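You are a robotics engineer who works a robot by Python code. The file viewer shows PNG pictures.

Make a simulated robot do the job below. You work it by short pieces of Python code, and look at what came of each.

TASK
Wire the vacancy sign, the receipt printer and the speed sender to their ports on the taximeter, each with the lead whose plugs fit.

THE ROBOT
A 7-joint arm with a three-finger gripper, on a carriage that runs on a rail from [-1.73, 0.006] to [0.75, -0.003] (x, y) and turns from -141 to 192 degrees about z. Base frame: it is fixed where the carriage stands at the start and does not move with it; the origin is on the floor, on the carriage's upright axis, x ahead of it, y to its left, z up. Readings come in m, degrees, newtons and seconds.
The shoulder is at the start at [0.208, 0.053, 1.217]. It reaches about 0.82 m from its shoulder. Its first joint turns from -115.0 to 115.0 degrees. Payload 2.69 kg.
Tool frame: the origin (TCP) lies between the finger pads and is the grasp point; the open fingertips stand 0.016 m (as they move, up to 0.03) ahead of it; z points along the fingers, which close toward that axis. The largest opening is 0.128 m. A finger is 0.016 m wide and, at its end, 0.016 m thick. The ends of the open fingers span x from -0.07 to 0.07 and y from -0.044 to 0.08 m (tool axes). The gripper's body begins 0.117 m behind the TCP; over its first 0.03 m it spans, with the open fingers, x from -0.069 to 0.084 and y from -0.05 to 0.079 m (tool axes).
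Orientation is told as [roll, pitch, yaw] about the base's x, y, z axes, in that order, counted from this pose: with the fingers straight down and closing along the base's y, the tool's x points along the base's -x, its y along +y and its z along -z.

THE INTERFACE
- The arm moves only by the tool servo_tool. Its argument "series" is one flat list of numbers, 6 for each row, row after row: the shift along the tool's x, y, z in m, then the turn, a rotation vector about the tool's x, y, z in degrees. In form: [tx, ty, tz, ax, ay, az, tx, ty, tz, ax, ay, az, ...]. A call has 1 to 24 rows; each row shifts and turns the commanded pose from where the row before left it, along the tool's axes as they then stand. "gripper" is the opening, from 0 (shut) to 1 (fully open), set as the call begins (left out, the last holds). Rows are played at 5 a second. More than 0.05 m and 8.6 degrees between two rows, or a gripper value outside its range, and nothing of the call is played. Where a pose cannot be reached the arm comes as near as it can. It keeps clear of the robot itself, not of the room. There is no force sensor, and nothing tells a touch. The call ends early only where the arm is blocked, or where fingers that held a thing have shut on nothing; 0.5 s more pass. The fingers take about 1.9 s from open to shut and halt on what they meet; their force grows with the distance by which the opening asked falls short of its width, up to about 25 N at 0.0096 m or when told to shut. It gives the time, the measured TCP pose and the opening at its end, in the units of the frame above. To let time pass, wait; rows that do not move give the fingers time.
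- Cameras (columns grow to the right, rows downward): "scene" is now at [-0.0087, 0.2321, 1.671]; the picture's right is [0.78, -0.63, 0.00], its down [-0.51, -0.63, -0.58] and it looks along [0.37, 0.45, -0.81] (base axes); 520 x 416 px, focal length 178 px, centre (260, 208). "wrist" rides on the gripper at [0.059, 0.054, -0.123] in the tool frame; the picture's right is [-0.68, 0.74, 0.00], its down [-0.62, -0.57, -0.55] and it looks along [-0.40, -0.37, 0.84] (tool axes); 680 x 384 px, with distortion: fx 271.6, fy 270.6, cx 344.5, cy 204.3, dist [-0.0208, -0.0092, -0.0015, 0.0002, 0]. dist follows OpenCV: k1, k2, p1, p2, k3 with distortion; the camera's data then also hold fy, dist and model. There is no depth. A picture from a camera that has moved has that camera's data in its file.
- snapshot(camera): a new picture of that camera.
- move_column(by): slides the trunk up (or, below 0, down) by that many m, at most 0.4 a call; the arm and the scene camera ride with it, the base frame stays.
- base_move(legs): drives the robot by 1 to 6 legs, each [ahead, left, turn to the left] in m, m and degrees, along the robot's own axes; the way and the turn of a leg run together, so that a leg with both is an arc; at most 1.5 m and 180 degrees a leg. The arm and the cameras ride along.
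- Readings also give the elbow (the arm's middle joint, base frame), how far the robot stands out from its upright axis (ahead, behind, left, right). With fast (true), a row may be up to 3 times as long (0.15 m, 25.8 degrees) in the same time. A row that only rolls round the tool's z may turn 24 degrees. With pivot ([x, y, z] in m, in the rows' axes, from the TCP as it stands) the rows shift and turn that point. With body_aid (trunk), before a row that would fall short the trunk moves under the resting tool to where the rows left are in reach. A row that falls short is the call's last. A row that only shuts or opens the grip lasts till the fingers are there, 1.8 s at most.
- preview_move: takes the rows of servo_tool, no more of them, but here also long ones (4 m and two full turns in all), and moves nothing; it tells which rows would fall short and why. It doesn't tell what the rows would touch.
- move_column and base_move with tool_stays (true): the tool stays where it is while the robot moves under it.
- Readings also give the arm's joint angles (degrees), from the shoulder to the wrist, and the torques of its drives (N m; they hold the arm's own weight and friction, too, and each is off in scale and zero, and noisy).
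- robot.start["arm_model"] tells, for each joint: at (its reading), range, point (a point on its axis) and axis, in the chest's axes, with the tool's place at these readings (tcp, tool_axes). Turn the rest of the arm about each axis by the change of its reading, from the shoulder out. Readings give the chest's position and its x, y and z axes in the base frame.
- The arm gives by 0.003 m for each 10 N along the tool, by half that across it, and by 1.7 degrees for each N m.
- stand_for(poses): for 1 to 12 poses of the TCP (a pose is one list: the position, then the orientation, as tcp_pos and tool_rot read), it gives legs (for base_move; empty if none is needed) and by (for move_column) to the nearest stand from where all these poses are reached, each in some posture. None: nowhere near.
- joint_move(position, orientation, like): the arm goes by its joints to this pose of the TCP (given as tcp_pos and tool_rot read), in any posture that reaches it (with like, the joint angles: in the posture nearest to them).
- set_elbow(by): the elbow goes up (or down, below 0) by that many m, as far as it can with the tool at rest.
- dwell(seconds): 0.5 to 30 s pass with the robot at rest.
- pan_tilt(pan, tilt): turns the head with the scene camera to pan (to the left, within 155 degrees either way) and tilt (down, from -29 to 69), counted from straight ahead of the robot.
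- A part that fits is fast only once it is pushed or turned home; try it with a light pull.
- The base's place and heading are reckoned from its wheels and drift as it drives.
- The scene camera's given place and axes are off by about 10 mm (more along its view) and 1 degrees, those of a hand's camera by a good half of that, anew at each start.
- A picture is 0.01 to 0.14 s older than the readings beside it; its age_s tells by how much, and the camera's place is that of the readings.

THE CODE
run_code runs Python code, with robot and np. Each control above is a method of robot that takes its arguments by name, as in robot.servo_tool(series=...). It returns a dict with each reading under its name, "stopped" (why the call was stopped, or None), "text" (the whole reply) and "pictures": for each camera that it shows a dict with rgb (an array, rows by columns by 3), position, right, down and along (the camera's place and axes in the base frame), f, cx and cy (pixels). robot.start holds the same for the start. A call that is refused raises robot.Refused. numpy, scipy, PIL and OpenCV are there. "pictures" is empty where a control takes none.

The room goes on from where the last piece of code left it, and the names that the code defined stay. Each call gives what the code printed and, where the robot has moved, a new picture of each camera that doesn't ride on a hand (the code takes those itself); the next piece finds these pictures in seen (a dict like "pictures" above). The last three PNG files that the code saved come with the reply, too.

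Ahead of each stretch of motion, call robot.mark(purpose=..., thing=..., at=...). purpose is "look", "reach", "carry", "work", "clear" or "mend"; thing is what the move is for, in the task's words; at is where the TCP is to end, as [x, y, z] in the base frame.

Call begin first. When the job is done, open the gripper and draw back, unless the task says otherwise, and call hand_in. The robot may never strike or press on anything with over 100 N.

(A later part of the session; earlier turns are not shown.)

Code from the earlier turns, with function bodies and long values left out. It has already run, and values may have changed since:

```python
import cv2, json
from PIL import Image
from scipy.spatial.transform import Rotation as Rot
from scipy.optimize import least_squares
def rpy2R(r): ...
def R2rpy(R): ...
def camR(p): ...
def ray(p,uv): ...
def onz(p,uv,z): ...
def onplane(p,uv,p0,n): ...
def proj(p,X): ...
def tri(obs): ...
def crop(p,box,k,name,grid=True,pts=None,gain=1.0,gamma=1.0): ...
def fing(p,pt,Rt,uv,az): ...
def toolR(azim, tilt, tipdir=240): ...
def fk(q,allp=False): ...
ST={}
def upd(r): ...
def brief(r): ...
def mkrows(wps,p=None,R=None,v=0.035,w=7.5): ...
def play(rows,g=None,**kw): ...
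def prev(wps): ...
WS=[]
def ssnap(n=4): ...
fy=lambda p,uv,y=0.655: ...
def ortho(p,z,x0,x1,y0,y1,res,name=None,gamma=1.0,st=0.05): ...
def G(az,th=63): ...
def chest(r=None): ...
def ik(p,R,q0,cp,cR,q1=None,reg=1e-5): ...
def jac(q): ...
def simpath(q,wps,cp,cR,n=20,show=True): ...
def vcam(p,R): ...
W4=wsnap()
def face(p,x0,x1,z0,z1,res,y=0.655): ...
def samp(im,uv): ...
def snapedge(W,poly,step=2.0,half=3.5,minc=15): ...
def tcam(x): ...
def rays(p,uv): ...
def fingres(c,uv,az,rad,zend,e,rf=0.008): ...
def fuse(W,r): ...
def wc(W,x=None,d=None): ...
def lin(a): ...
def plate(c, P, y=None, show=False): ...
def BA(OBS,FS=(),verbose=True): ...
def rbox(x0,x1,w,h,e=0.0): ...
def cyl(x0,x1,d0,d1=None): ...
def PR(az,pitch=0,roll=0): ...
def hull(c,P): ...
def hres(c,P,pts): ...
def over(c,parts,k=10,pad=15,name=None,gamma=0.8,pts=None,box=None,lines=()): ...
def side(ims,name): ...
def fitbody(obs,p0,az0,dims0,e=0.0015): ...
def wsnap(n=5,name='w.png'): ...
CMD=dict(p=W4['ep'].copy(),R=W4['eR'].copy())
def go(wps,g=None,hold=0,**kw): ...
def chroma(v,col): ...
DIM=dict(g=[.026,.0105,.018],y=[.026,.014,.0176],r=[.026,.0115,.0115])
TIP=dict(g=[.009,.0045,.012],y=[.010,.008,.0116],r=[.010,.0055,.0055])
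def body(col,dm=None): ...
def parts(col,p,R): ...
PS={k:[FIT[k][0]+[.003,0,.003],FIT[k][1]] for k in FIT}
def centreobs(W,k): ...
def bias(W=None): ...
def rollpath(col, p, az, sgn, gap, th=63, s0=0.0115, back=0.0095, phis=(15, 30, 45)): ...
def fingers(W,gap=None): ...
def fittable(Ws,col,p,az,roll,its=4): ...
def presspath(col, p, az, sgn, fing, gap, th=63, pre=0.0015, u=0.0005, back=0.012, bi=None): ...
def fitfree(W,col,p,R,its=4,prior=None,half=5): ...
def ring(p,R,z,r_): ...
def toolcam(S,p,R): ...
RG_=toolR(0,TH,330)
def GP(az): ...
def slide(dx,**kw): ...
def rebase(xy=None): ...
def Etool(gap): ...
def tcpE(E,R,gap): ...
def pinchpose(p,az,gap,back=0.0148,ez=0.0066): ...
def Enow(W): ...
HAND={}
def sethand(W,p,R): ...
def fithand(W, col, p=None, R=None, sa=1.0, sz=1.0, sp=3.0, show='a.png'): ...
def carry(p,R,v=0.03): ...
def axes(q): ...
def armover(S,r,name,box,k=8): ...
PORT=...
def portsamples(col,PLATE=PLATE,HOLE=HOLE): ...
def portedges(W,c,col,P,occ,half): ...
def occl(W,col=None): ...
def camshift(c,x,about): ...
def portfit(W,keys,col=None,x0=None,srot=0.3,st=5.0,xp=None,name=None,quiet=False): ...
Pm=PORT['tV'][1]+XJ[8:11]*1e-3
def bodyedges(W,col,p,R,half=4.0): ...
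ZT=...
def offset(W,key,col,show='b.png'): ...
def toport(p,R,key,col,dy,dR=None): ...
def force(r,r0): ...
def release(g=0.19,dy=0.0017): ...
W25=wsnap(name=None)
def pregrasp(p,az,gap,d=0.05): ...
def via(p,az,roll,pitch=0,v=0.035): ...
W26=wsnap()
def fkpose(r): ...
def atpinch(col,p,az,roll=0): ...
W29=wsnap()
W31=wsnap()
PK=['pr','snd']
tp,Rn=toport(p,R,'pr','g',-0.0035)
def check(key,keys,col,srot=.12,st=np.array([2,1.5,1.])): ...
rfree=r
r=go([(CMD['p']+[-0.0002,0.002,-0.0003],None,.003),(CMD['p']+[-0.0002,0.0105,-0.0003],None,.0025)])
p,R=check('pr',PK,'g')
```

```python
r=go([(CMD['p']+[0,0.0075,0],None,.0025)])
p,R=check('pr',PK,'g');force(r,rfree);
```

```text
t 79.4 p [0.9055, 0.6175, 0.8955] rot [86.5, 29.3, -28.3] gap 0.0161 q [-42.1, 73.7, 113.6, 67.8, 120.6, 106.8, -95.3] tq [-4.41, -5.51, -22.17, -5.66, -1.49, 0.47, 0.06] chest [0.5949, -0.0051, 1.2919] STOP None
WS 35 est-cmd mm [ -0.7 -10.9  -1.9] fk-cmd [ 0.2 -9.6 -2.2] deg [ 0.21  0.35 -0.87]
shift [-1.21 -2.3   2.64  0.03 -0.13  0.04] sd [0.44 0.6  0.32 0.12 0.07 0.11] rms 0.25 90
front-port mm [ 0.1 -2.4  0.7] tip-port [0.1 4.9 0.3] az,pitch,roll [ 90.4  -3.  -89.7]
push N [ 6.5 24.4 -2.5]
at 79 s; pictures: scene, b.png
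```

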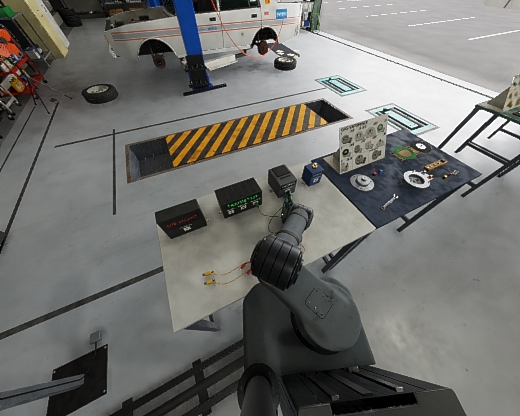

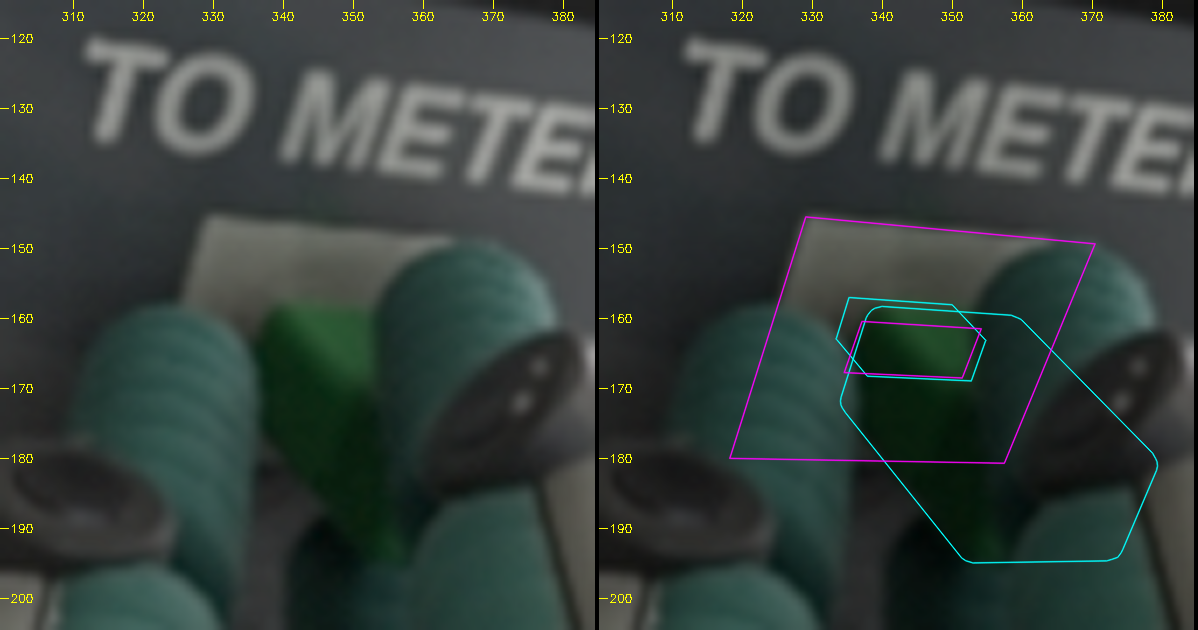

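```python
ps=[robot.snapshot(camera='wrist')['pictures']['wrist']['rgb'] for i in range(12)];WS[-1]['rgb']=np.mean(ps,0).round().astype(np.uint8)
ims=[]
for W,k in ((WS[16],'tP'),(WS[22],'tP'),(WS[33],'pr'),(WS[35],'pr')):
    c=camshift(wc(W),W['x'],W['ab']);P=PORT[k][1];a=face(c,P[0]-.025,P[0]+.02,P[2]-.02,P[2]+.018,0.00008,P[1]);a=(255*np.clip(a/160,0,1)**.6).astype(np.uint8)
    for dx in (-.00885,.00885): u=int((dx+.025)/.00008);cv2.line(a,(u,0),(u,500),(255,0,255),1)
    for dz in (.0056,-.0056): v=int((.018-dz)/.00008);cv2.line(a,(0,v),(600,v),(255,0,255),1)
    ims.append(a[:470,:560])
Image.fromarray(np.vstack([np.hstack(ims[:2]),np.hstack(ims[2:])])).save('a.png')
portfit(W25,['tS','tV'],None,srot=.15);c=camshift(wc(W25),W25['x'],W25['ab']);c29=camshift(wc(W29),W29['x'],W29['ab'])
side([over(cc,parts('g',PORT['tP'][1],PR(90,0,-90))[:1],k=10,pad=10) for cc in (c,c29)],'b.png')
```

```text
shift [ 0.59 -0.22  1.48 -0.02  0.04  0.07] sd [0.12 0.23 0.17 0.14 0.09 0.13] rms 0.15 148
at 79 s; pictures: a.png, b.png
```

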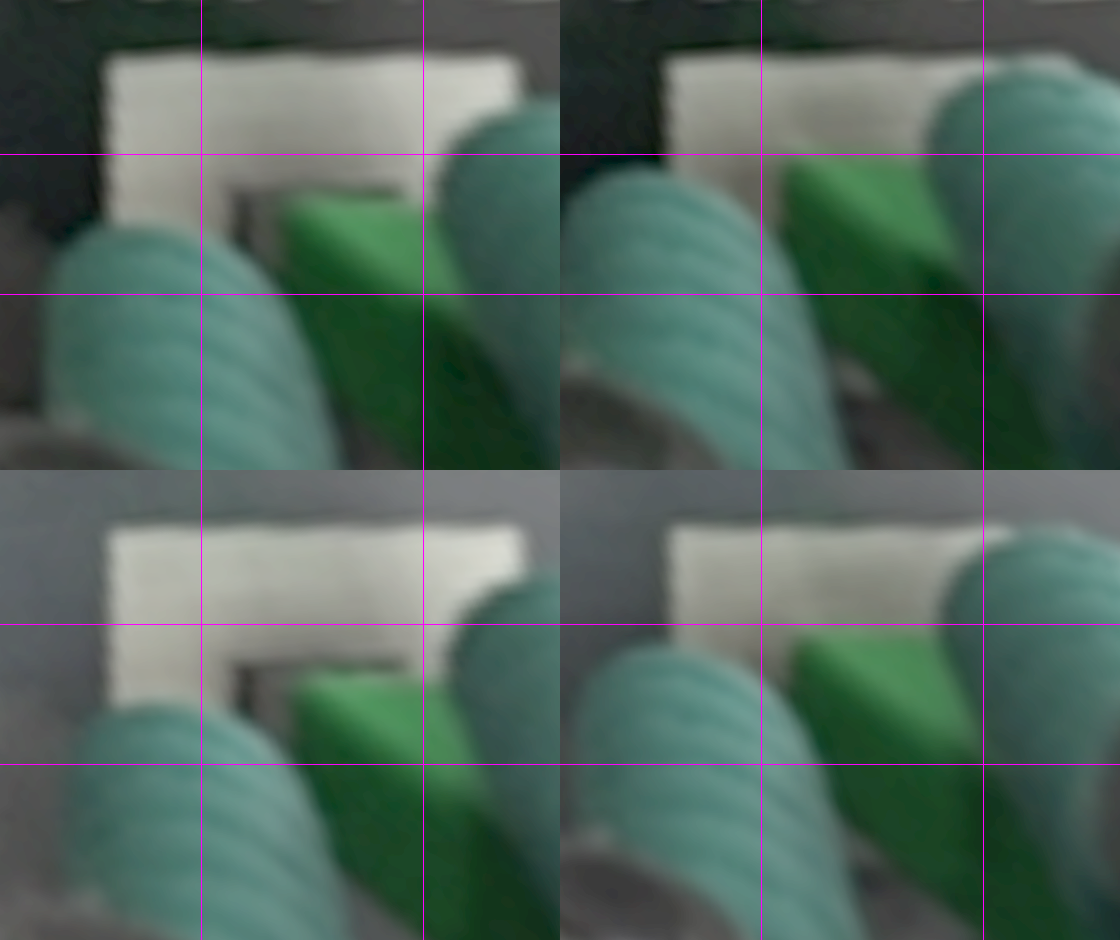

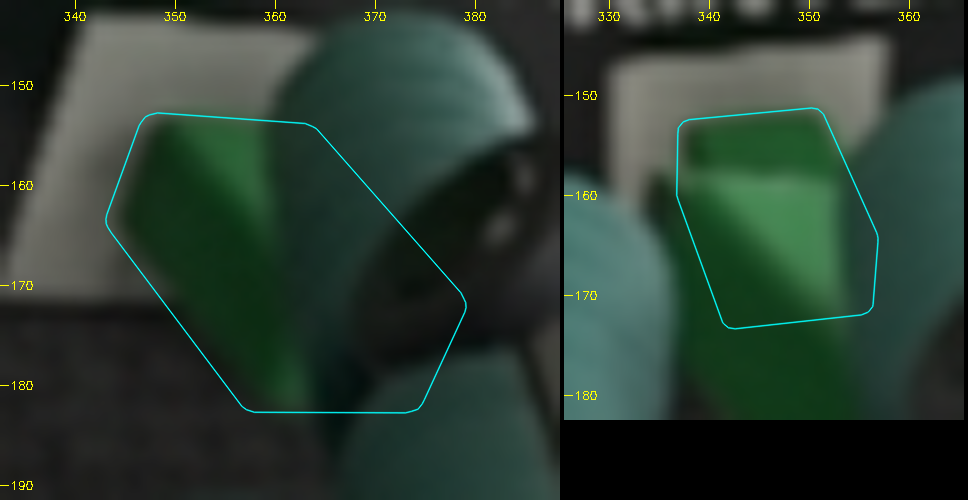

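```python
robot.mark(purpose='work',thing='light pull on the plug in the receipt printer',at=[float(x) for x in CMD['p']+[0,-.014,0]])
r=go([(CMD['p']+[0.0,-0.0143,-0.0004],None,.005)])
p,R=check('pr',PK,'g');force(r,rfree);
```

```text
t 80.3 p [0.9049, 0.617, 0.8981] rot [86.3, 28.9, -27.6] gap 0.0161 q [-42.4, 75.5, 112.9, 68.9, 117.9, 107.2, -96.0] tq [0.0, 0.67, -14.81, -1.58, 0.02, 1.72, 0.0] chest [0.5966, -0.0012, 1.2911] STOP None
WS 36 est-cmd mm [-1.3  0.7  0.3] fk-cmd [-0.5  0.8  0.5] deg [-0.08  0.1   0.07]
shift [-0.57 -0.8   1.42  0.03  0.03  0.16] sd [0.55 0.85 0.42 0.12 0.08 0.16] rms 0.22 89
front-port mm [-0.5 -3.4  1.1] tip-port [-0.7  3.9  0.7] az,pitch,roll [ 91.4  -3.2 -89.8]
push N [-0.8 -2.6  1.3]
at 80 s; pictures: scene, b.png
```

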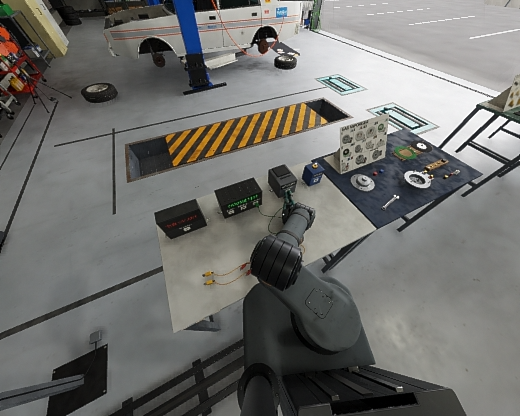

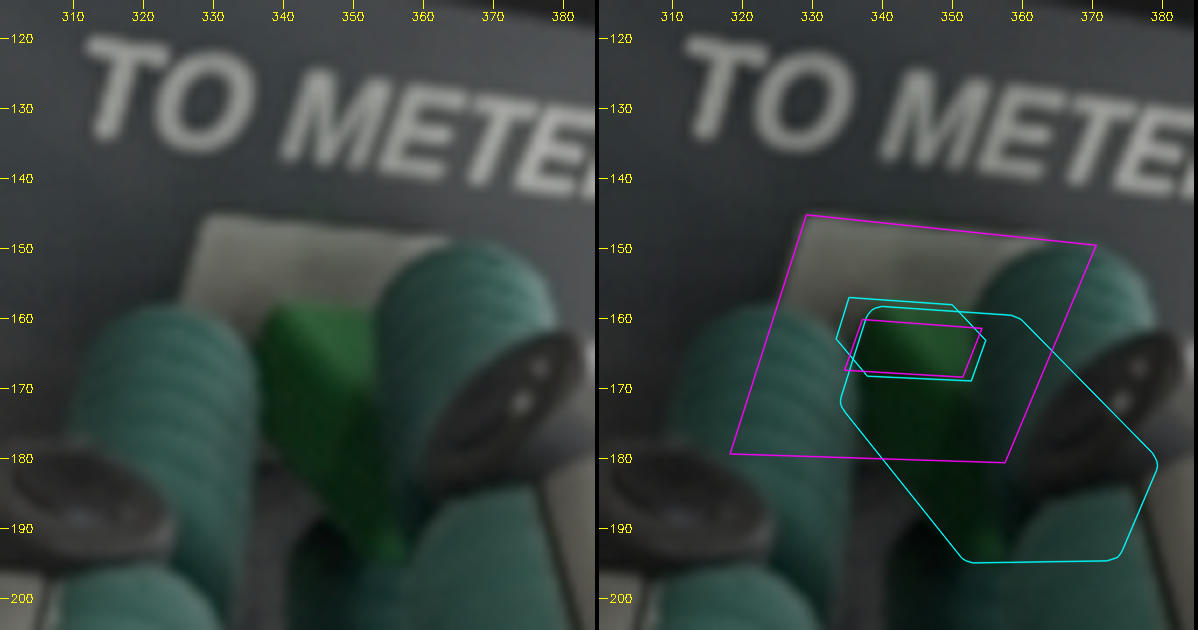

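```python
wp=release(dy=0.001)
robot.mark(purpose='clear',thing='plug in the receipt printer',at=[float(x) for x in wp[-1][0]])
wp+=[via([0.80,0.555,0.945],100,-72)]
r=go(wp,g=0.19)
W37=wsnap();S4=ssnap();crop(S4,(190,150,340,300),7,'b.png',gamma=.7)
portfit(W37,['tS','tV','snd'],None,srot=.15);c=camshift(wc(W37),W37['x'],W37['ab'])
def seat(c,ks,name='a.png',k=10):
    ims=[]
    for key in ks:
        col,P=PORT[key];ps=parts(col,P-[0,.001,0],PR(90,0,-90))[:1];uv=proj(c,ps[0]);box=(max(0,int(uv[:,0].min()-12)),max(0,int(uv[:,1].min()-12)),min(680,int(uv[:,0].max()+12)),min(384,int(uv[:,1].max()+12)))
        ims.append(np.vstack([crop(c,box,k,None,gamma=.7),over(c,ps,k=k,box=box,gamma=.7)]))
    side(ims,name)
seat(c,['tP','pr'])
```

```text
t 82.9 p [0.7839, 0.5289, 0.9544] rot [78.2, 45.5, -24.8] gap 0.0246 q [-63.2, 107.1, 97.2, 107.4, 89.8, 121.6, -103.9] tq [0.02, -0.17, -13.64, 0.91, -0.63, 0.79, 0.05] chest [0.5956, -0.0012, 1.291] STOP None
WS 37 est-cmd mm [ 0.1 -1.3  1.8] fk-cmd [ 0.1 -1.   1.5] deg [-0.2   0.11 -0.42]
shift [ 0.57 -1.35  2.23  0.02 -0.05 -0.11] sd [0.23 0.2  0.24 0.14 0.03 0.04] rms 0.19 224
at 83 s; pictures: scene, w.png, b.png, a.png
```

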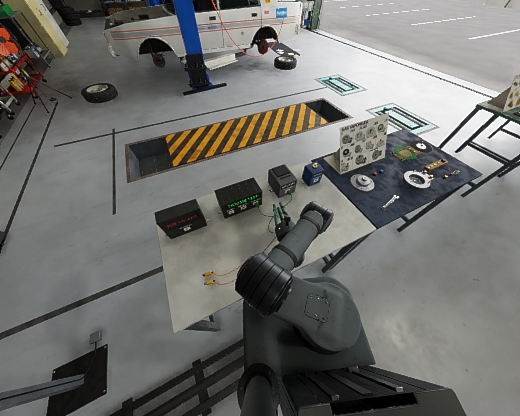

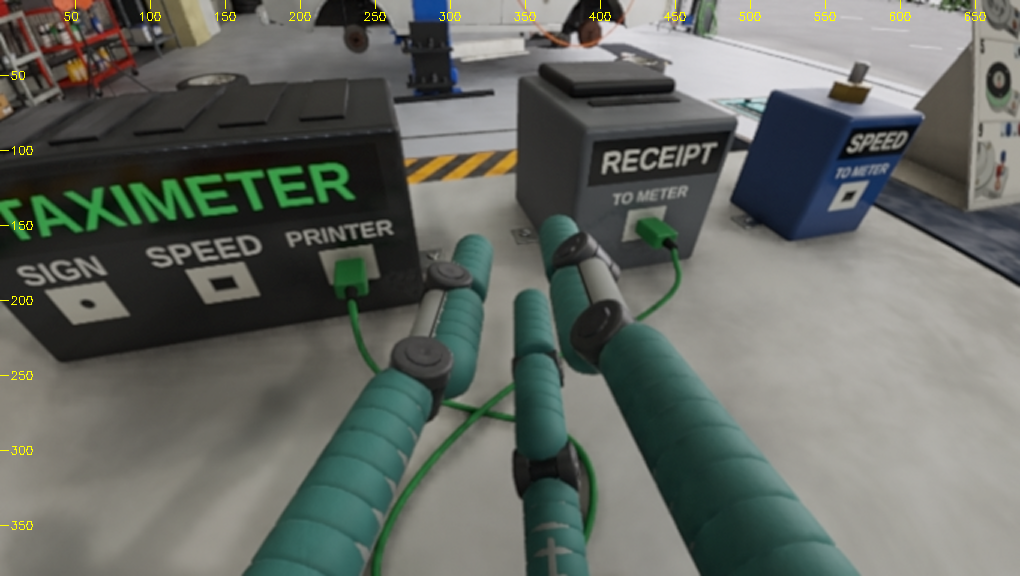

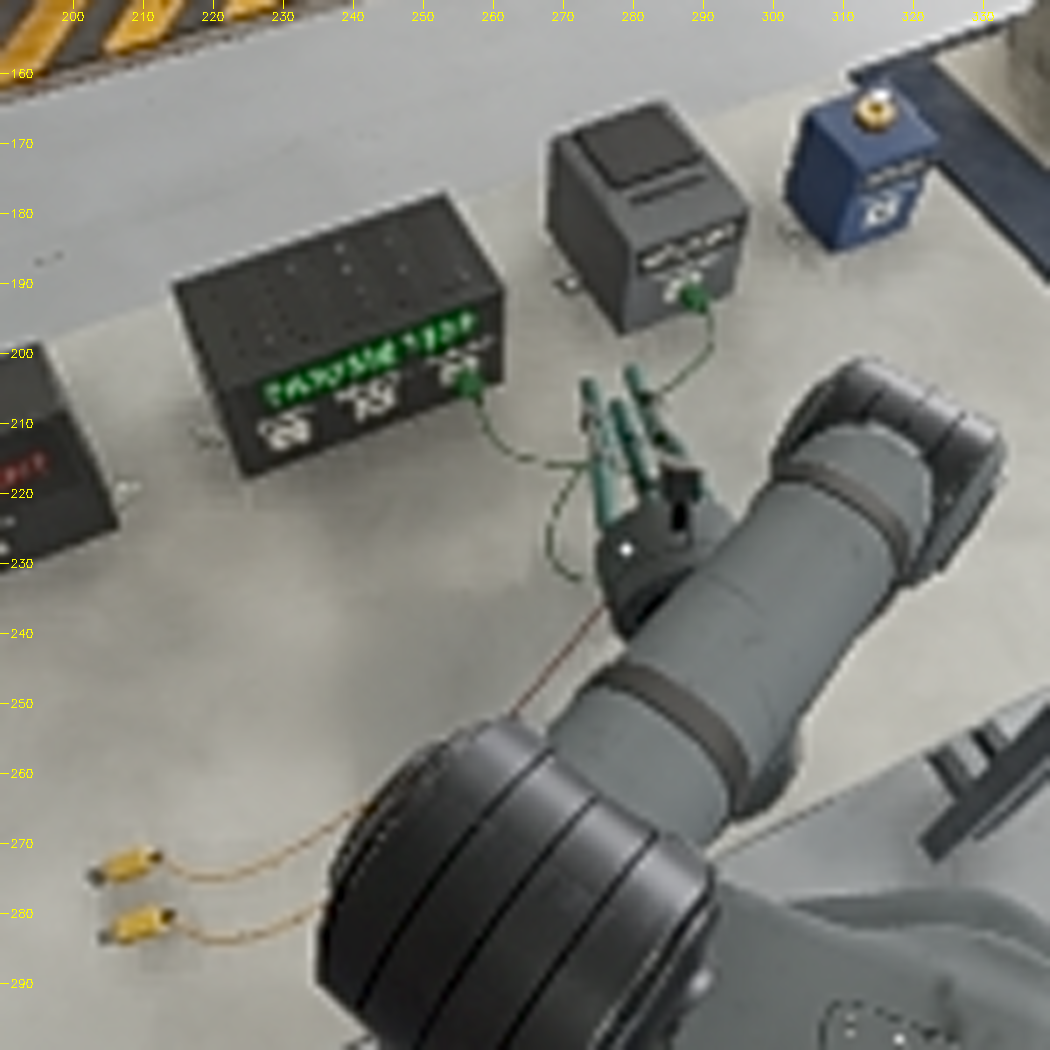

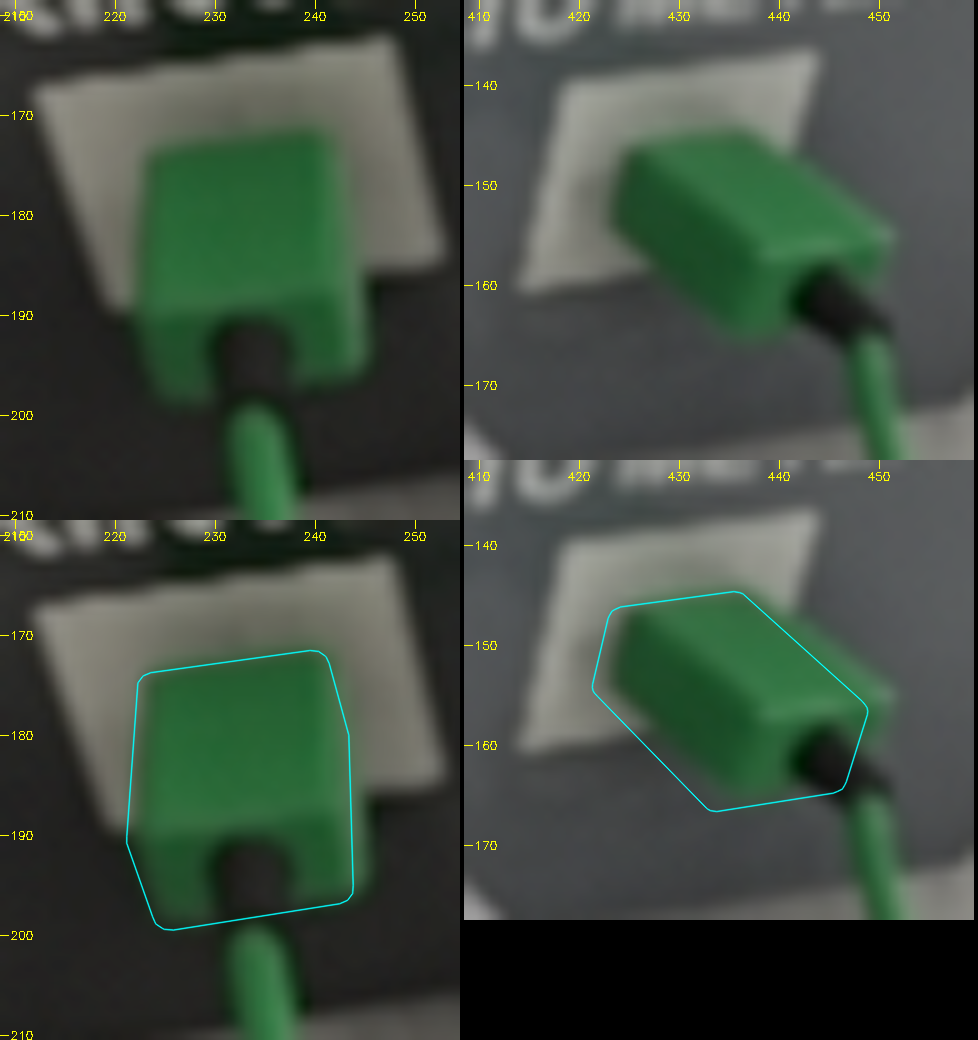

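```python
def seatfit(key,Ws,roll=-90,name='a.png',sl=0.45,pitch=-3):
    col,P=PORT[key];p=P-[0,.001,0];R=PR(90,pitch,roll);Vs=[]
    for W in Ws:
        c=camshift(wc(W),W['x'],W['ab']);occ=fingers(W)+parts(col,p,R)[::2];d=np.zeros(3)
        for half in (3,1.5):
            I,Q,N=portedges(W,c,col,P+d,[o+(wc(W)['position']-c['position'])*(i>5) for i,o in enumerate(occ)],half)
            o=least_squares(lambda x:np.r_[((proj(c,portsamples(col)[I,:3]+P+[x[0]*1e-3,0,x[1]*1e-3])-Q)*N).sum(1),x*.1],[0,0],loss='soft_l1',f_scale=.4);d=np.array([o.x[0],0,o.x[1]])*1e-3
        Rr=Rot.from_rotvec(np.radians(W['x'][3:])).as_matrix();V=dict(W);V['ep']=W['ab']+Rr@(W['ep']-W['ab'])+W['x'][:3]*1e-3-d;V['eR']=Rr@W['eR'];Vs.append(V);print('plate shift',o.x.round(1),len(I))
    x=np.array([0,-1,0,0,pitch,0.])
    for half in (4,3,2.5):
        ED=[bodyedges(V,col,p,R,half) for V in Vs]
        mk=lambda x:(P+x[:3]*1e-3,PR(90+x[3],x[4],roll+x[5]))
        o=least_squares(lambda x:np.concatenate([hres(wc(V),parts(col,*mk(x))[0],pts)/1.5 for V,pts in zip(Vs,ED) if len(pts)]+[x/[sl,20,sl,4,4,3]]),x,loss='soft_l1');x=o.x;p,R=mk(x)
    print(key,'front-port',x.round(1),'sd',np.sqrt(np.diag(np.linalg.inv(o.jac.T@o.jac))).round(1))
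    if name: side([over(wc(V),parts(col,p,R)[:1],k=7,pad=10,pts=e,gamma=.7) for V,e in zip(Vs,ED)],name)
seatfit('tP',[W25,W37]);seatfit('pr',[W37],name='b.png')
```

```text
plate shift [-0.1  0.1] 28
plate shift [0.3 0.1] 42
tP front-port [-0.  -1.5  0.4  1.7 -1.8  0.6] sd [0.3 0.5 0.4 1.1 1.4 2. ]
plate shift [1.1 0.2] 38
pr front-port [ 0.1 -1.5  0.2  3.  -2.8  0.1] sd [0.4 1.  0.4 3.2 2.4 2.4]
at 83 s; pictures: a.png, b.png
```

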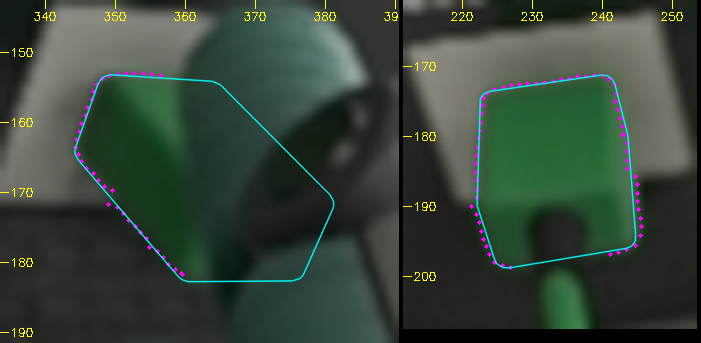

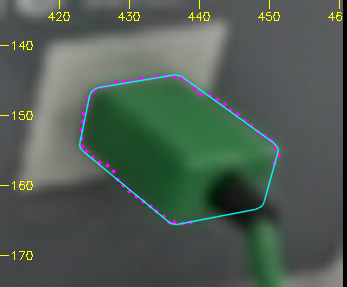

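```python
c4=wc(W4);DIM['r']=np.array([.027,.0125,.0125])
for k,(a,b) in dict(r1=((279.5,199),(270.5,231.5)),r2=((228.5,183.5),(217.5,219))).items():
    A_=onz(c4,a,ZT+.006);B_=onz(c4,b,ZT+.006);PS[k]=[A_,np.degrees(np.arctan2(*(A_-B_)[[1,0]]))%360]
for it in range(3):
    ED={k:bodyedges(W4,'r',PS[k][0],PR(PS[k][1]),3) for k in ('r1','r2')}
    def f(x):
        dm=np.array([x[0],x[1],x[1]])*1e-3
        return np.concatenate([hres(c4,body('r',dm)@PR(x[4+3*i]).T+[x[2+3*i]*1e-3,x[3+3*i]*1e-3,ZT+dm[1]/2],ED[k]) for i,k in enumerate(('r1','r2'))])
    o=least_squares(f,np.r_[DIM['r'][:2]*1e3,np.ravel([[*PS[k][0][:2]*1e3,PS[k][1]] for k in ('r1','r2')])],loss='soft_l1',f_scale=.4);x=o.x
    DIM['r']=x[[0,1,1]]*1e-3
    for i,k in enumerate(('r1','r2')): PS[k]=[np.array([x[2+3*i]*1e-3,x[3+3*i]*1e-3,ZT+DIM['r'][1]/2]),x[4+3*i]]
print(DIM['r'],PS['r1'],PS['r2'])
side([over(c4,parts('r',PS[k][0],PR(PS[k][1])),k=9,pad=6,pts=ED[k]) for k in ('r1','r2')]+[over(wc(W26),parts('r',PS['r1'][0],PR(PS['r1'][1])),k=7,pad=6)],'a.png')
a=ortho(c4,ZT+.003,.46,.60,.29,.40,.00014,st=.02)
for k in ('r1','r2'):
    p,az=PS[k]
    for s_ in (1,-1):
        for hs in (.014,.0176):
            q=p+PR(az)@[-.019,s_*hs,0];cv2.circle(a,(int((q[0]-.46)/.00014),int((.40-q[1])/.00014)),int(.008/.00014),(0,255,255),1)
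Image.fromarray(a).save('b.png')
```

```text
[0.0277 0.0132 0.0132] [array([0.4931, 0.3571, 0.8574]), np.float64(203.27732020018166)] [array([0.5084, 0.3199, 0.8574]), np.float64(201.78307625481239)]
at 83 s; pictures: a.png, b.png
```

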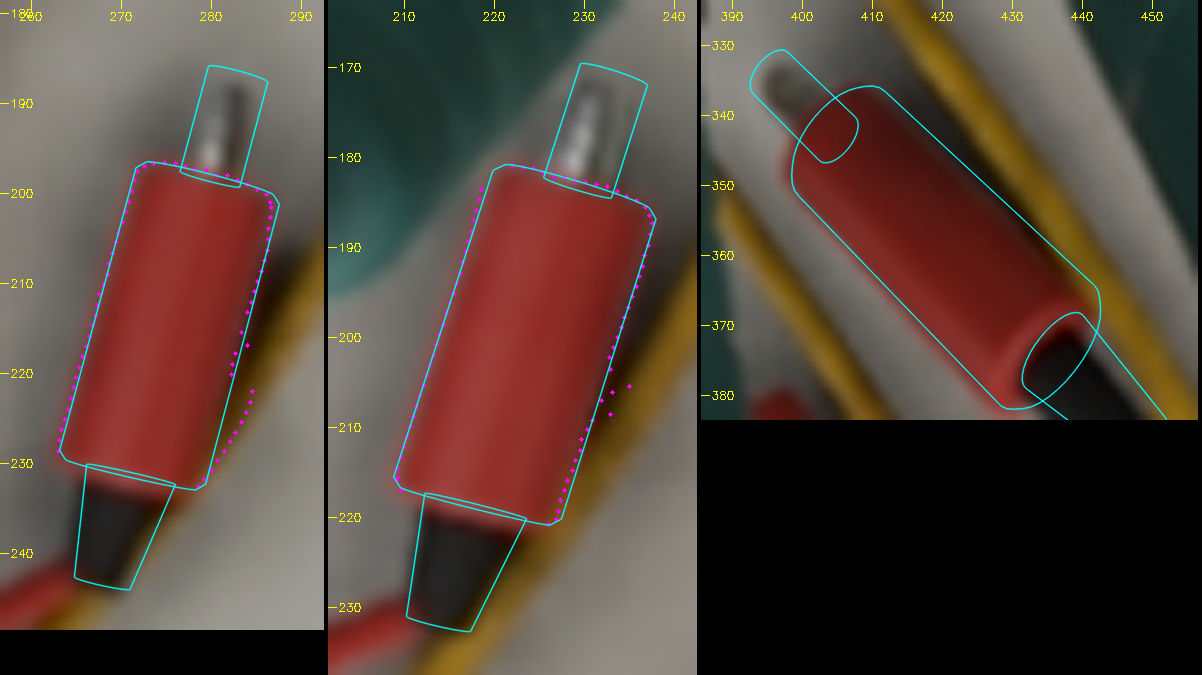

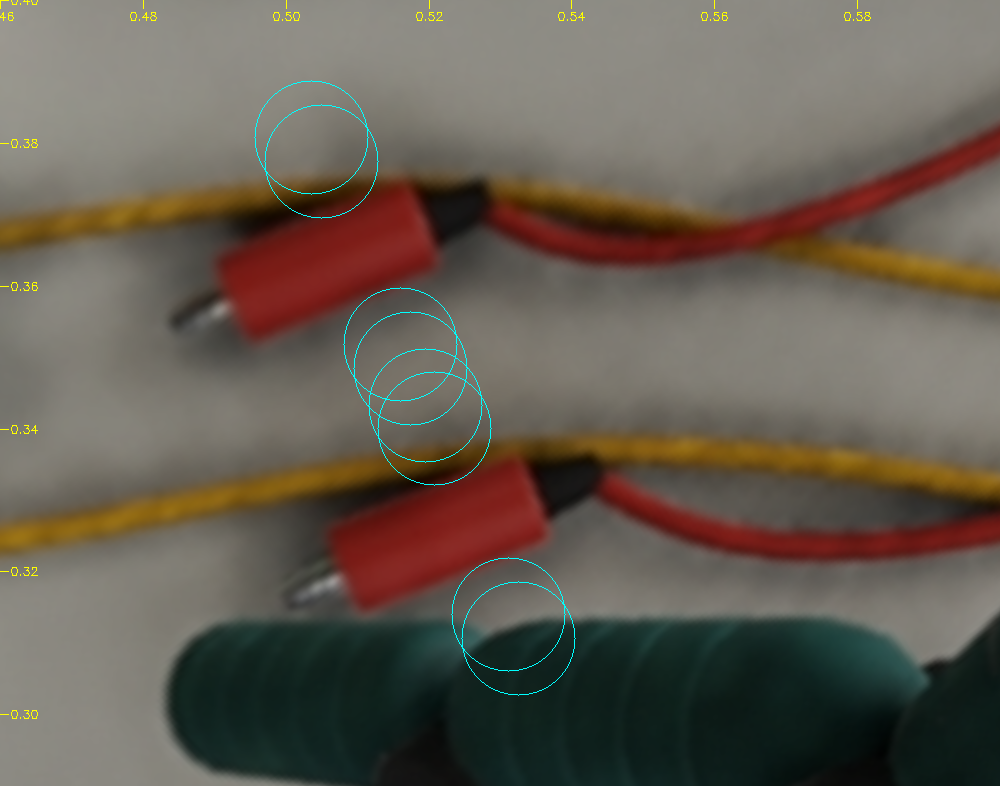

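```python
DIM['r']=np.array([.028,.0128,.0128]);TIP['r']=[.0085,.0055,.0055]
cp,cR=chest()
def ins(key,roll,dy=-0.03,dz=0.0,pitch=0): return via(PORT[key][1]+[0,dy-0.015,dz],90,roll,pitch)
for bx in (0.40,0.44):
  for roll in (-30,-55):
    print(bx,roll);c2=np.array([bx,0,cp[2]])
    simpath(ST['q'],[via([0.58,0.46,0.94],160,-20),pregrasp(*PS['r1'],0.024),via([0.51,0.365,0.858],203,0),via([0.54,0.48,0.94],150,-10),ins('tS',roll,-0.04,.01),ins('tS',roll,0),via([0.54,0.48,0.94],150,-10),pregrasp(*PS['r2'],0.024,0.035),via([0.525,0.326,0.858],202,0)],c2,cR,n=10)
```

```text
0.4 -30
[0.598 0.446 0.96 ] [-3. 54. 81. 88. 20. 86. -9.] margin 29
[0.567 0.389 0.908] [  7.  18.  96.  57. -16. 108.   5.] margin 55
[0.53  0.374 0.879] [  2.  23.  98.  63. -10.  97.   7.] margin 55
[0.557 0.466 0.961] [-11.  61.  78. 100.  32.  77.  -1.] margin 47
[0.548 0.58  0.924] [-62.  88.  89. 114. 117. 105. -48.] margin 30
[0.548 0.62  0.914] [-59.  78.  90. 108. 125. 100. -42.] margin 33
[0.557 0.466 0.961] [-10.  59.  78. 101.  33.  76.  -1.] margin 34
[0.571 0.345 0.901] [  7.  24.  94.  68. -15.  97.   6.] margin 50
[0.545 0.334 0.879] [  4.  26.  96.  71. -12.  90.   7.] margin 59
0.4 -55
[0.598 0.446 0.96 ] [-3. 54. 81. 88. 20. 86. -9.] margin 29
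[0.567 0.389 0.908] [  7.  18.  96.  57. -16. 108.   5.] margin 55
[0.53  0.374 0.879] [  2.  23.  98.  63. -10.  97.   7.] margin 55
[0.557 0.466 0.961] [-11.  61.  78. 100.  32.  77.  -1.] margin 47
[0.541 0.58  0.918] [-73.  91.  97. 104. 125. 118. -73.] margin 30
[0.541 0.62  0.908] [-67.  79.  99.  98. 134. 112. -67.] margin 30
[0.557 0.466 0.961] [ -8.  57.  78. 102.  34.  75.  -2.] margin 32
[0.571 0.345 0.901] [  8.  22.  93.  68. -14.  97.   6.] margin 49
[0.545 0.334 0.879] [  6.  25.  96.  71. -11.  90.   7.] margin 59
0.44 -30
[0.598 0.446 0.96 ] [ -8.  59.  79.  96.  25.  80. -12.] margin 29
[0.567 0.389 0.908] [ -0.  24.  93.  67. -10.  99.   7.] margin 53
[0.53  0.374 0.879] [-5. 28. 96. 71. -5. 89.  9.] margin 59
[0.557 0.466 0.961] [-16.  65.  77. 106.  37.  72.  -5.] margin 41
[0.548 0.58  0.924] [-68.  86.  89. 117. 121. 111. -50.] margin 26
[0.548 0.62  0.914] [-63.  76.  90. 111. 130. 105. -43.] margin 31
[0.557 0.466 0.961] [-14.  62.  77. 108.  39.  72.  -6.] margin 29
[0.571 0.345 0.901] [ 1. 28. 91. 77. -9. 88.  8.] margin 43
[0.545 0.334 0.879] [-1. 30. 94. 79. -6. 82.  9.] margin 61
0.44 -55
[0.598 0.446 0.96 ] [ -8.  59.  79.  96.  25.  80. -12.] margin 29
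[0.567 0.389 0.908] [ -0.  24.  93.  67. -10.  99.   7.] margin 53
[0.53  0.374 0.879] [-5. 28. 96. 71. -5. 89.  9.] margin 59
[0.557 0.466 0.961] [-16.  65.  77. 106.  37.  72.  -5.] margin 41
[0.541 0.58  0.918] [-78.  87.  98. 106. 131. 122. -73.] margin 27
[0.541 0.62  0.908] [-71.  75.  99. 100. 140. 115. -67.] margin 24
[0.557 0.466 0.961] [-13.  60.  77. 109.  39.  71.  -6.] margin 28
[0.571 0.345 0.901] [ 3. 27. 91. 78. -9. 88.  8.] margin 42
[0.545 0.334 0.879] [-0. 29. 94. 80. -5. 82.  9.] margin 61
at 83 s; pictures: none, as the robot has not moved
```

```python
robot.mark(purpose='reach',thing='first plug of the sign lead',at=[float(x) for x in pinchpose(*PS['r1'],0.024)])
r=slide(-0.175);rebase()
W38=wsnap(name=None)
wp=[via([0.585,0.47,0.945],155,-25),pregrasp(*PS['r1'],0.0246)]
prev(wp);r=go(wp)
W39=wsnap()
ims=[]
for k in ('r1','r2'):
    p,az,ED=fittable([W39],'r',*PS[k],0);ims.append(over(wc(W39),parts('r',p,PR(az)),k=9,pad=12,pts=ED[0]));PS[k+'n']=[p,az]
side(ims,'a.png');fittable([W39],'y',*PS['y1'],0);fittable([W39],'y',*PS['y2'],0)
portfit(W38,['tS','tV','snd'],None,srot=.15);seatfit('tP',[W25,W37,W38],name='b.png');seatfit('pr',[W37,W38],name=None)
```

```text
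t 84.9 p [0.6029, 0.5294, 0.9537] rot [78.5, 45.6, -24.0] gap 0.0246 q [-63.0, 107.3, 97.5, 106.7, 89.3, 121.5, -103.9] tq [-0.65, 0.05, -13.67, 0.74, -0.63, 0.79, 0.03] chest [0.4173, -0.001, 1.2922] STOP None
[0.422, -0.0029, 69.5]
WS 38 est-cmd mm [-0.1 -0.1 -0.4] fk-cmd [0. 0. 0.] deg [-0.06  0.08  0.07]
18 every row is in reach
t 89.1 p [0.5682, 0.3889, 0.9082] rot [-44.4, 50.5, -28.5] gap 0.0246 q [4.0, 21.0, 94.8, 60.6, -13.8, 104.1, 6.1] tq [-0.12, -0.26, -15.54, -0.74, 0.3, 1.47, -0.02] chest [0.4168, -0.0015, 1.2922] STOP None
WS 39 est-cmd mm [ 0.4 -1.  -0.1] fk-cmd [ 0.3 -1.1  0.4] deg [-0.04 -0.04  0.07]
r front [0.4916 0.3564 0.8572] az 203.2 rms 0.41 40
r front [0.5067 0.3192 0.8572] az 205.3 rms 0.64 49
y front [0.3304 0.4001 0.8596] az 176.4 rms 0.06 11
y front [0.3244 0.3612 0.8596] az 173.7 rms 0.51 57
shift [ 0.72 -0.55 -0.13  0.05 -0.   -0.1 ] sd [0.1  0.4  0.33 0.15 0.03 0.04] rms 0.2 208
plate shift [-0.1  0.1] 28
plate shift [0.3 0.1] 42
plate shift [0.  0.2] 29
tP front-port [-0.  -1.6  0.4  1.7 -1.2  0.2] sd [0.3 0.4 0.3 1.  1.2 1.8]
plate shift [1.1 0.2] 38
plate shift [0.3 0.1] 38
pr front-port [ 0.2 -1.6  0.2  2.4 -3.   0.5] sd [0.4 0.7 0.4 2.6 1.7 1.9]
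at 89 s; pictures: scene, w.png, a.png, b.png
```

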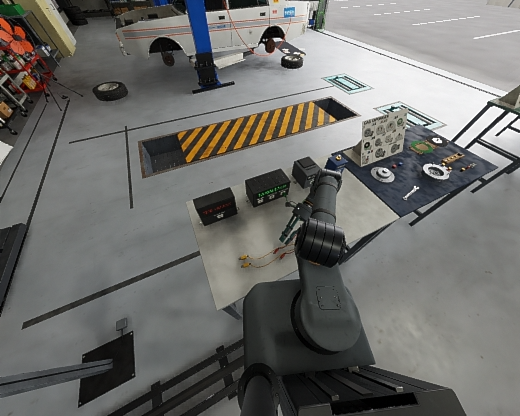

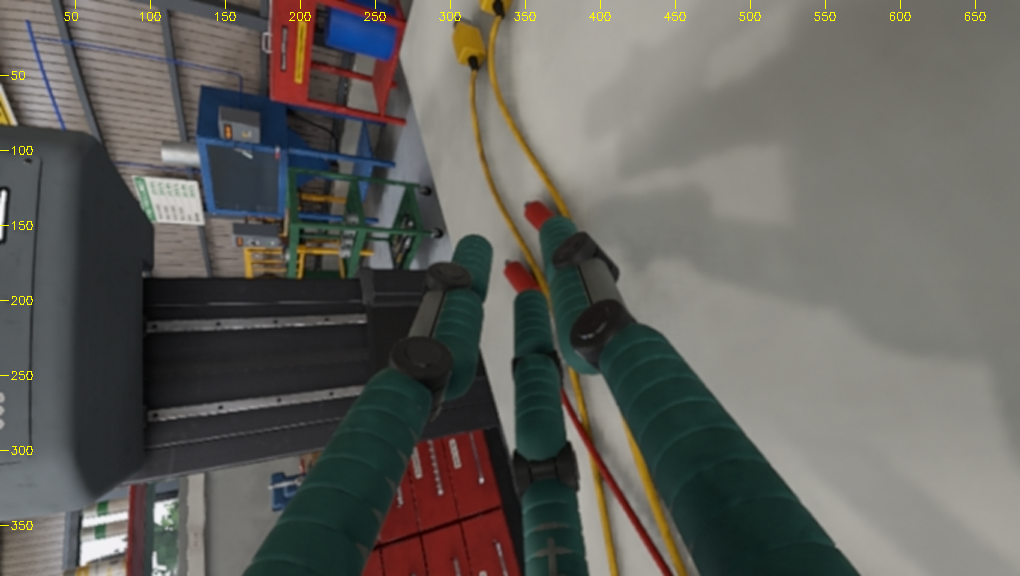

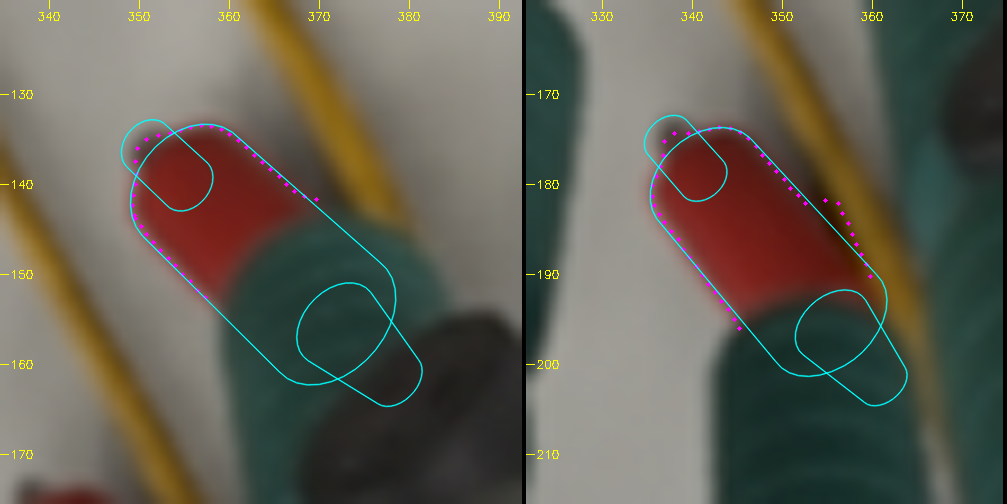

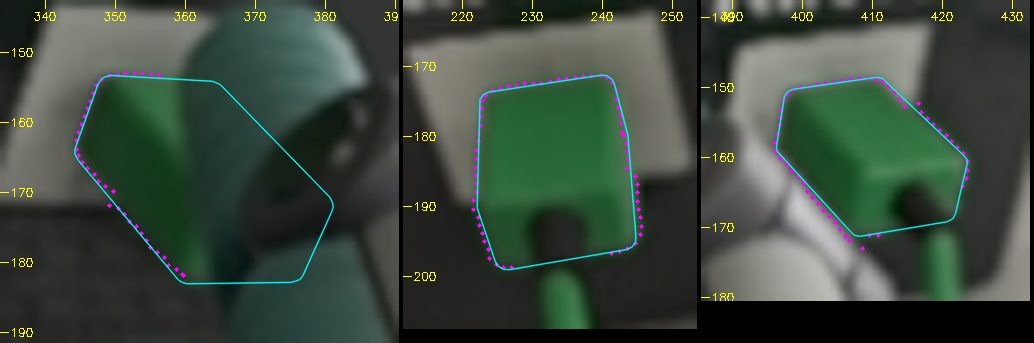

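```python
def redpose(p,az,gap,back=0.0165,ez=0.0072):
    R=PR(az,0,-3.5)@RG_;E=np.array(p)-PR(az)[:,0]*back;E[2]=ZT+ez;return tcpE(E,R,gap),R
p,az=PS['r1n'][0]+[.0003,.0002,0],202.5
tp,Rr=redpose(p,az,0.0246);tp=tp+bias()*[.5,.3,1]
r=go([(tp-Rr[:,2]*0.010+[0,0,.005],Rr,0.014),(tp,Rr,0.007)])
p2,az2=atpinch('r',p,az);print(Enow(WS[-1])-[0,0,ZT]);force(r,W39['r']);fittable([WS[-1]],'r',*PS['r2n'],0);fittable([WS[-1]],'y',*PS['y2'],0);
```

```text
t 90.4 p [0.5258, 0.3707, 0.8815] rot [-40.9, 53.3, -26.3] gap 0.0246 q [-1.3, 27.2, 96.5, 69.5, -6.1, 90.9, 4.6] tq [-1.11, 0.24, -15.04, 0.6, 0.2, 1.42, 0.03] chest [0.4167, -0.002, 1.2926] STOP None
WS 40 est-cmd mm [-1.8  0.2  0.7] fk-cmd [-2.3  0.2  0.9] deg [0.   0.15 0.26]
r front [0.4916 0.3569 0.8572] az 199.5 rms 0.4 42
front from E [14.9  0.8 -1.6]
[0.505  0.3633 0.008 ]
push N [-2.  -1.4 -0.8]
r front [0.5068 0.3193 0.8572] az 202.2 rms 0.36 49
y front [0.3246 0.3617 0.8596] az 173.3 rms 0.48 65
at 90 s; pictures: scene, a.png
```

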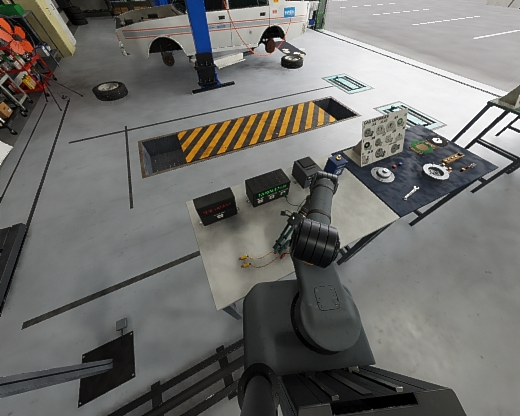

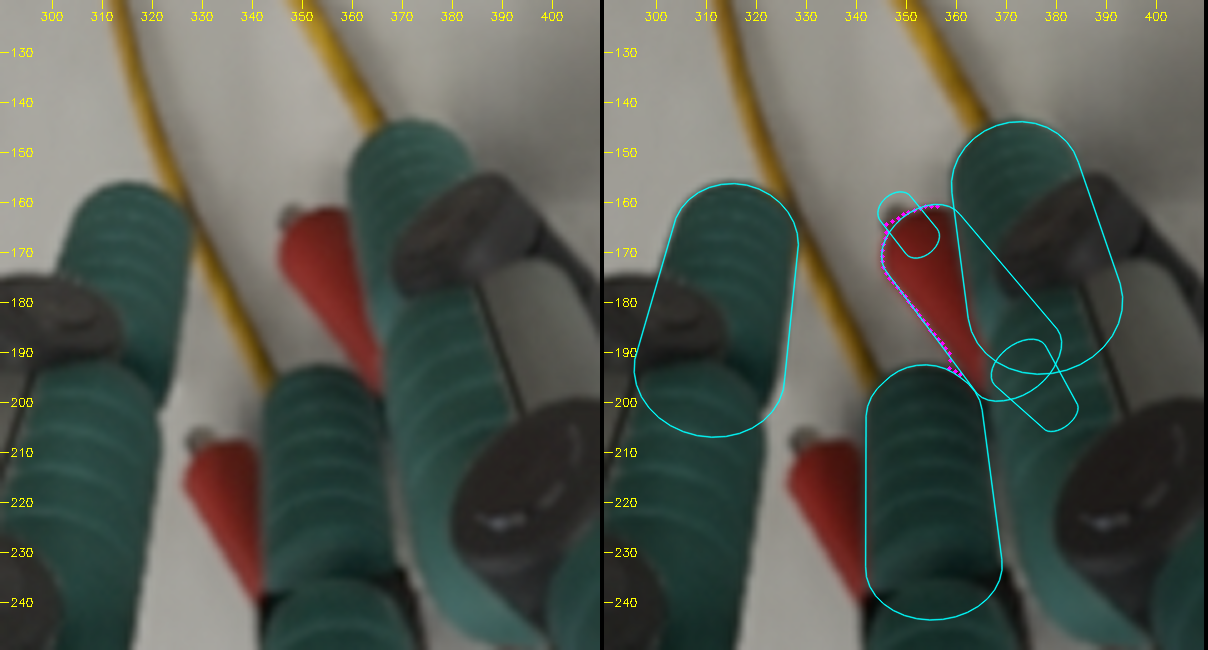

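```python
r=go([(CMD['p']+PR(az)@[-0.0022,0.0008,-0.0026],None)],g=0.152)
p2,az2=atpinch('r',p2,az);print(Enow(WS[-1])-[0,0,ZT]);force(r,W39['r'])
r=go([(CMD['p'],None)],g=0.05,hold=1)
W=wsnap(name=None);print(Enow(W)-[0,0,ZT])
def fitred(W,p=None,R=None,sa=1.0,sz=1.0,sp=3.0,show='b.png'):
    if p is None: p=W['ep']+W['eR']@HAND['p'];R=W['eR']@HAND['R']
    N=W['eR']@RG_.T;E=Enow(W);c0=p-R[:,0]*0.020;a0=np.degrees(Rot.from_matrix(N.T@R).as_rotvec())
    def prior(a,b):
        c=a-b[:,0]*0.020;d=N.T@(c-c0)*1e3;rv=np.degrees(Rot.from_matrix(N.T@b).as_rotvec())
        return [d[0]/sa*.6,(c-E)@N[:,1]*1e3/0.3*.6,d[2]/sz*.6,rv[0],(rv[1]-a0[1])/sp*.6,(rv[2]-a0[2])/sp*.6]
    p,R,pts=fitfree(W,'r',p,R,prior=prior,half=4);sethand(W,p,R)
    print('in hand: front from E mm',(N.T@(p-E)*1e3).round(1),'rot',np.degrees(Rot.from_matrix(N.T@R).as_rotvec()).round(1))
    if show: side([crop(W,(310,125,390,210),7,None,gamma=.7),over(wc(W),parts('r',p,R),k=7,box=(310,125,390,210),pts=pts)],show)
    return p,R
_be=bodyedges
def bodyedges(W,col,p,R,half=4.0):
    pts=_be(W,col,p,R,half)
    return pts[hres(wc(W),parts(col,p,R)[1],pts)>0.5] if col=='r' and len(pts) else pts
fitred(W,p2,PR(az,0,-3.5),sp=1.5);
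```

```text
t 91.1 p [0.5271, 0.3713, 0.8798] rot [-41.3, 53.3, -26.5] gap 0.0197 q [-0.6, 26.4, 97.3, 67.9, -6.7, 92.1, 4.5] tq [-0.22, 0.42, -15.13, -0.63, 0.26, 0.58, -0.03] chest [0.4164, -0.0023, 1.2926] STOP None
WS 41 est-cmd mm [-2.1  0.6  1.5] fk-cmd [-1.8  0.6  1.6] deg [-0.19  0.26  0.36]
r front [0.4923 0.3574 0.8572] az 198.5 rms 0.32 40
front from E [15.5  0.2 -1. ]
[0.5066 0.3635 0.0074]
push N [-0.4 -0.2 -4.3]
t 92.1 p [0.5274, 0.372, 0.8779] rot [-41.2, 53.5, -26.7] gap 0.0165 q [-0.5, 26.2, 97.5, 67.5, -6.7, 92.3, 4.4] tq [-0.73, 0.38, -14.64, 0.32, 0.09, 1.22, -0.01] chest [0.4166, -0.002, 1.2926] STOP None
WS 42 est-cmd mm [-1.4  1.4  0.6] fk-cmd [-1.6  1.4  0.8] deg [-0.07  0.33  0.25]
[0.507  0.3641 0.0072]
r front [0.492  0.3585 0.8563] az,pitch,roll [-159.2   -4.6   -3.6] rms 0.31 26
in hand: front from E mm [15.9 -0.5 -1.8] rot [-0.   5.1 -1.7]
at 92 s; pictures: scene, a.png, b.png
```

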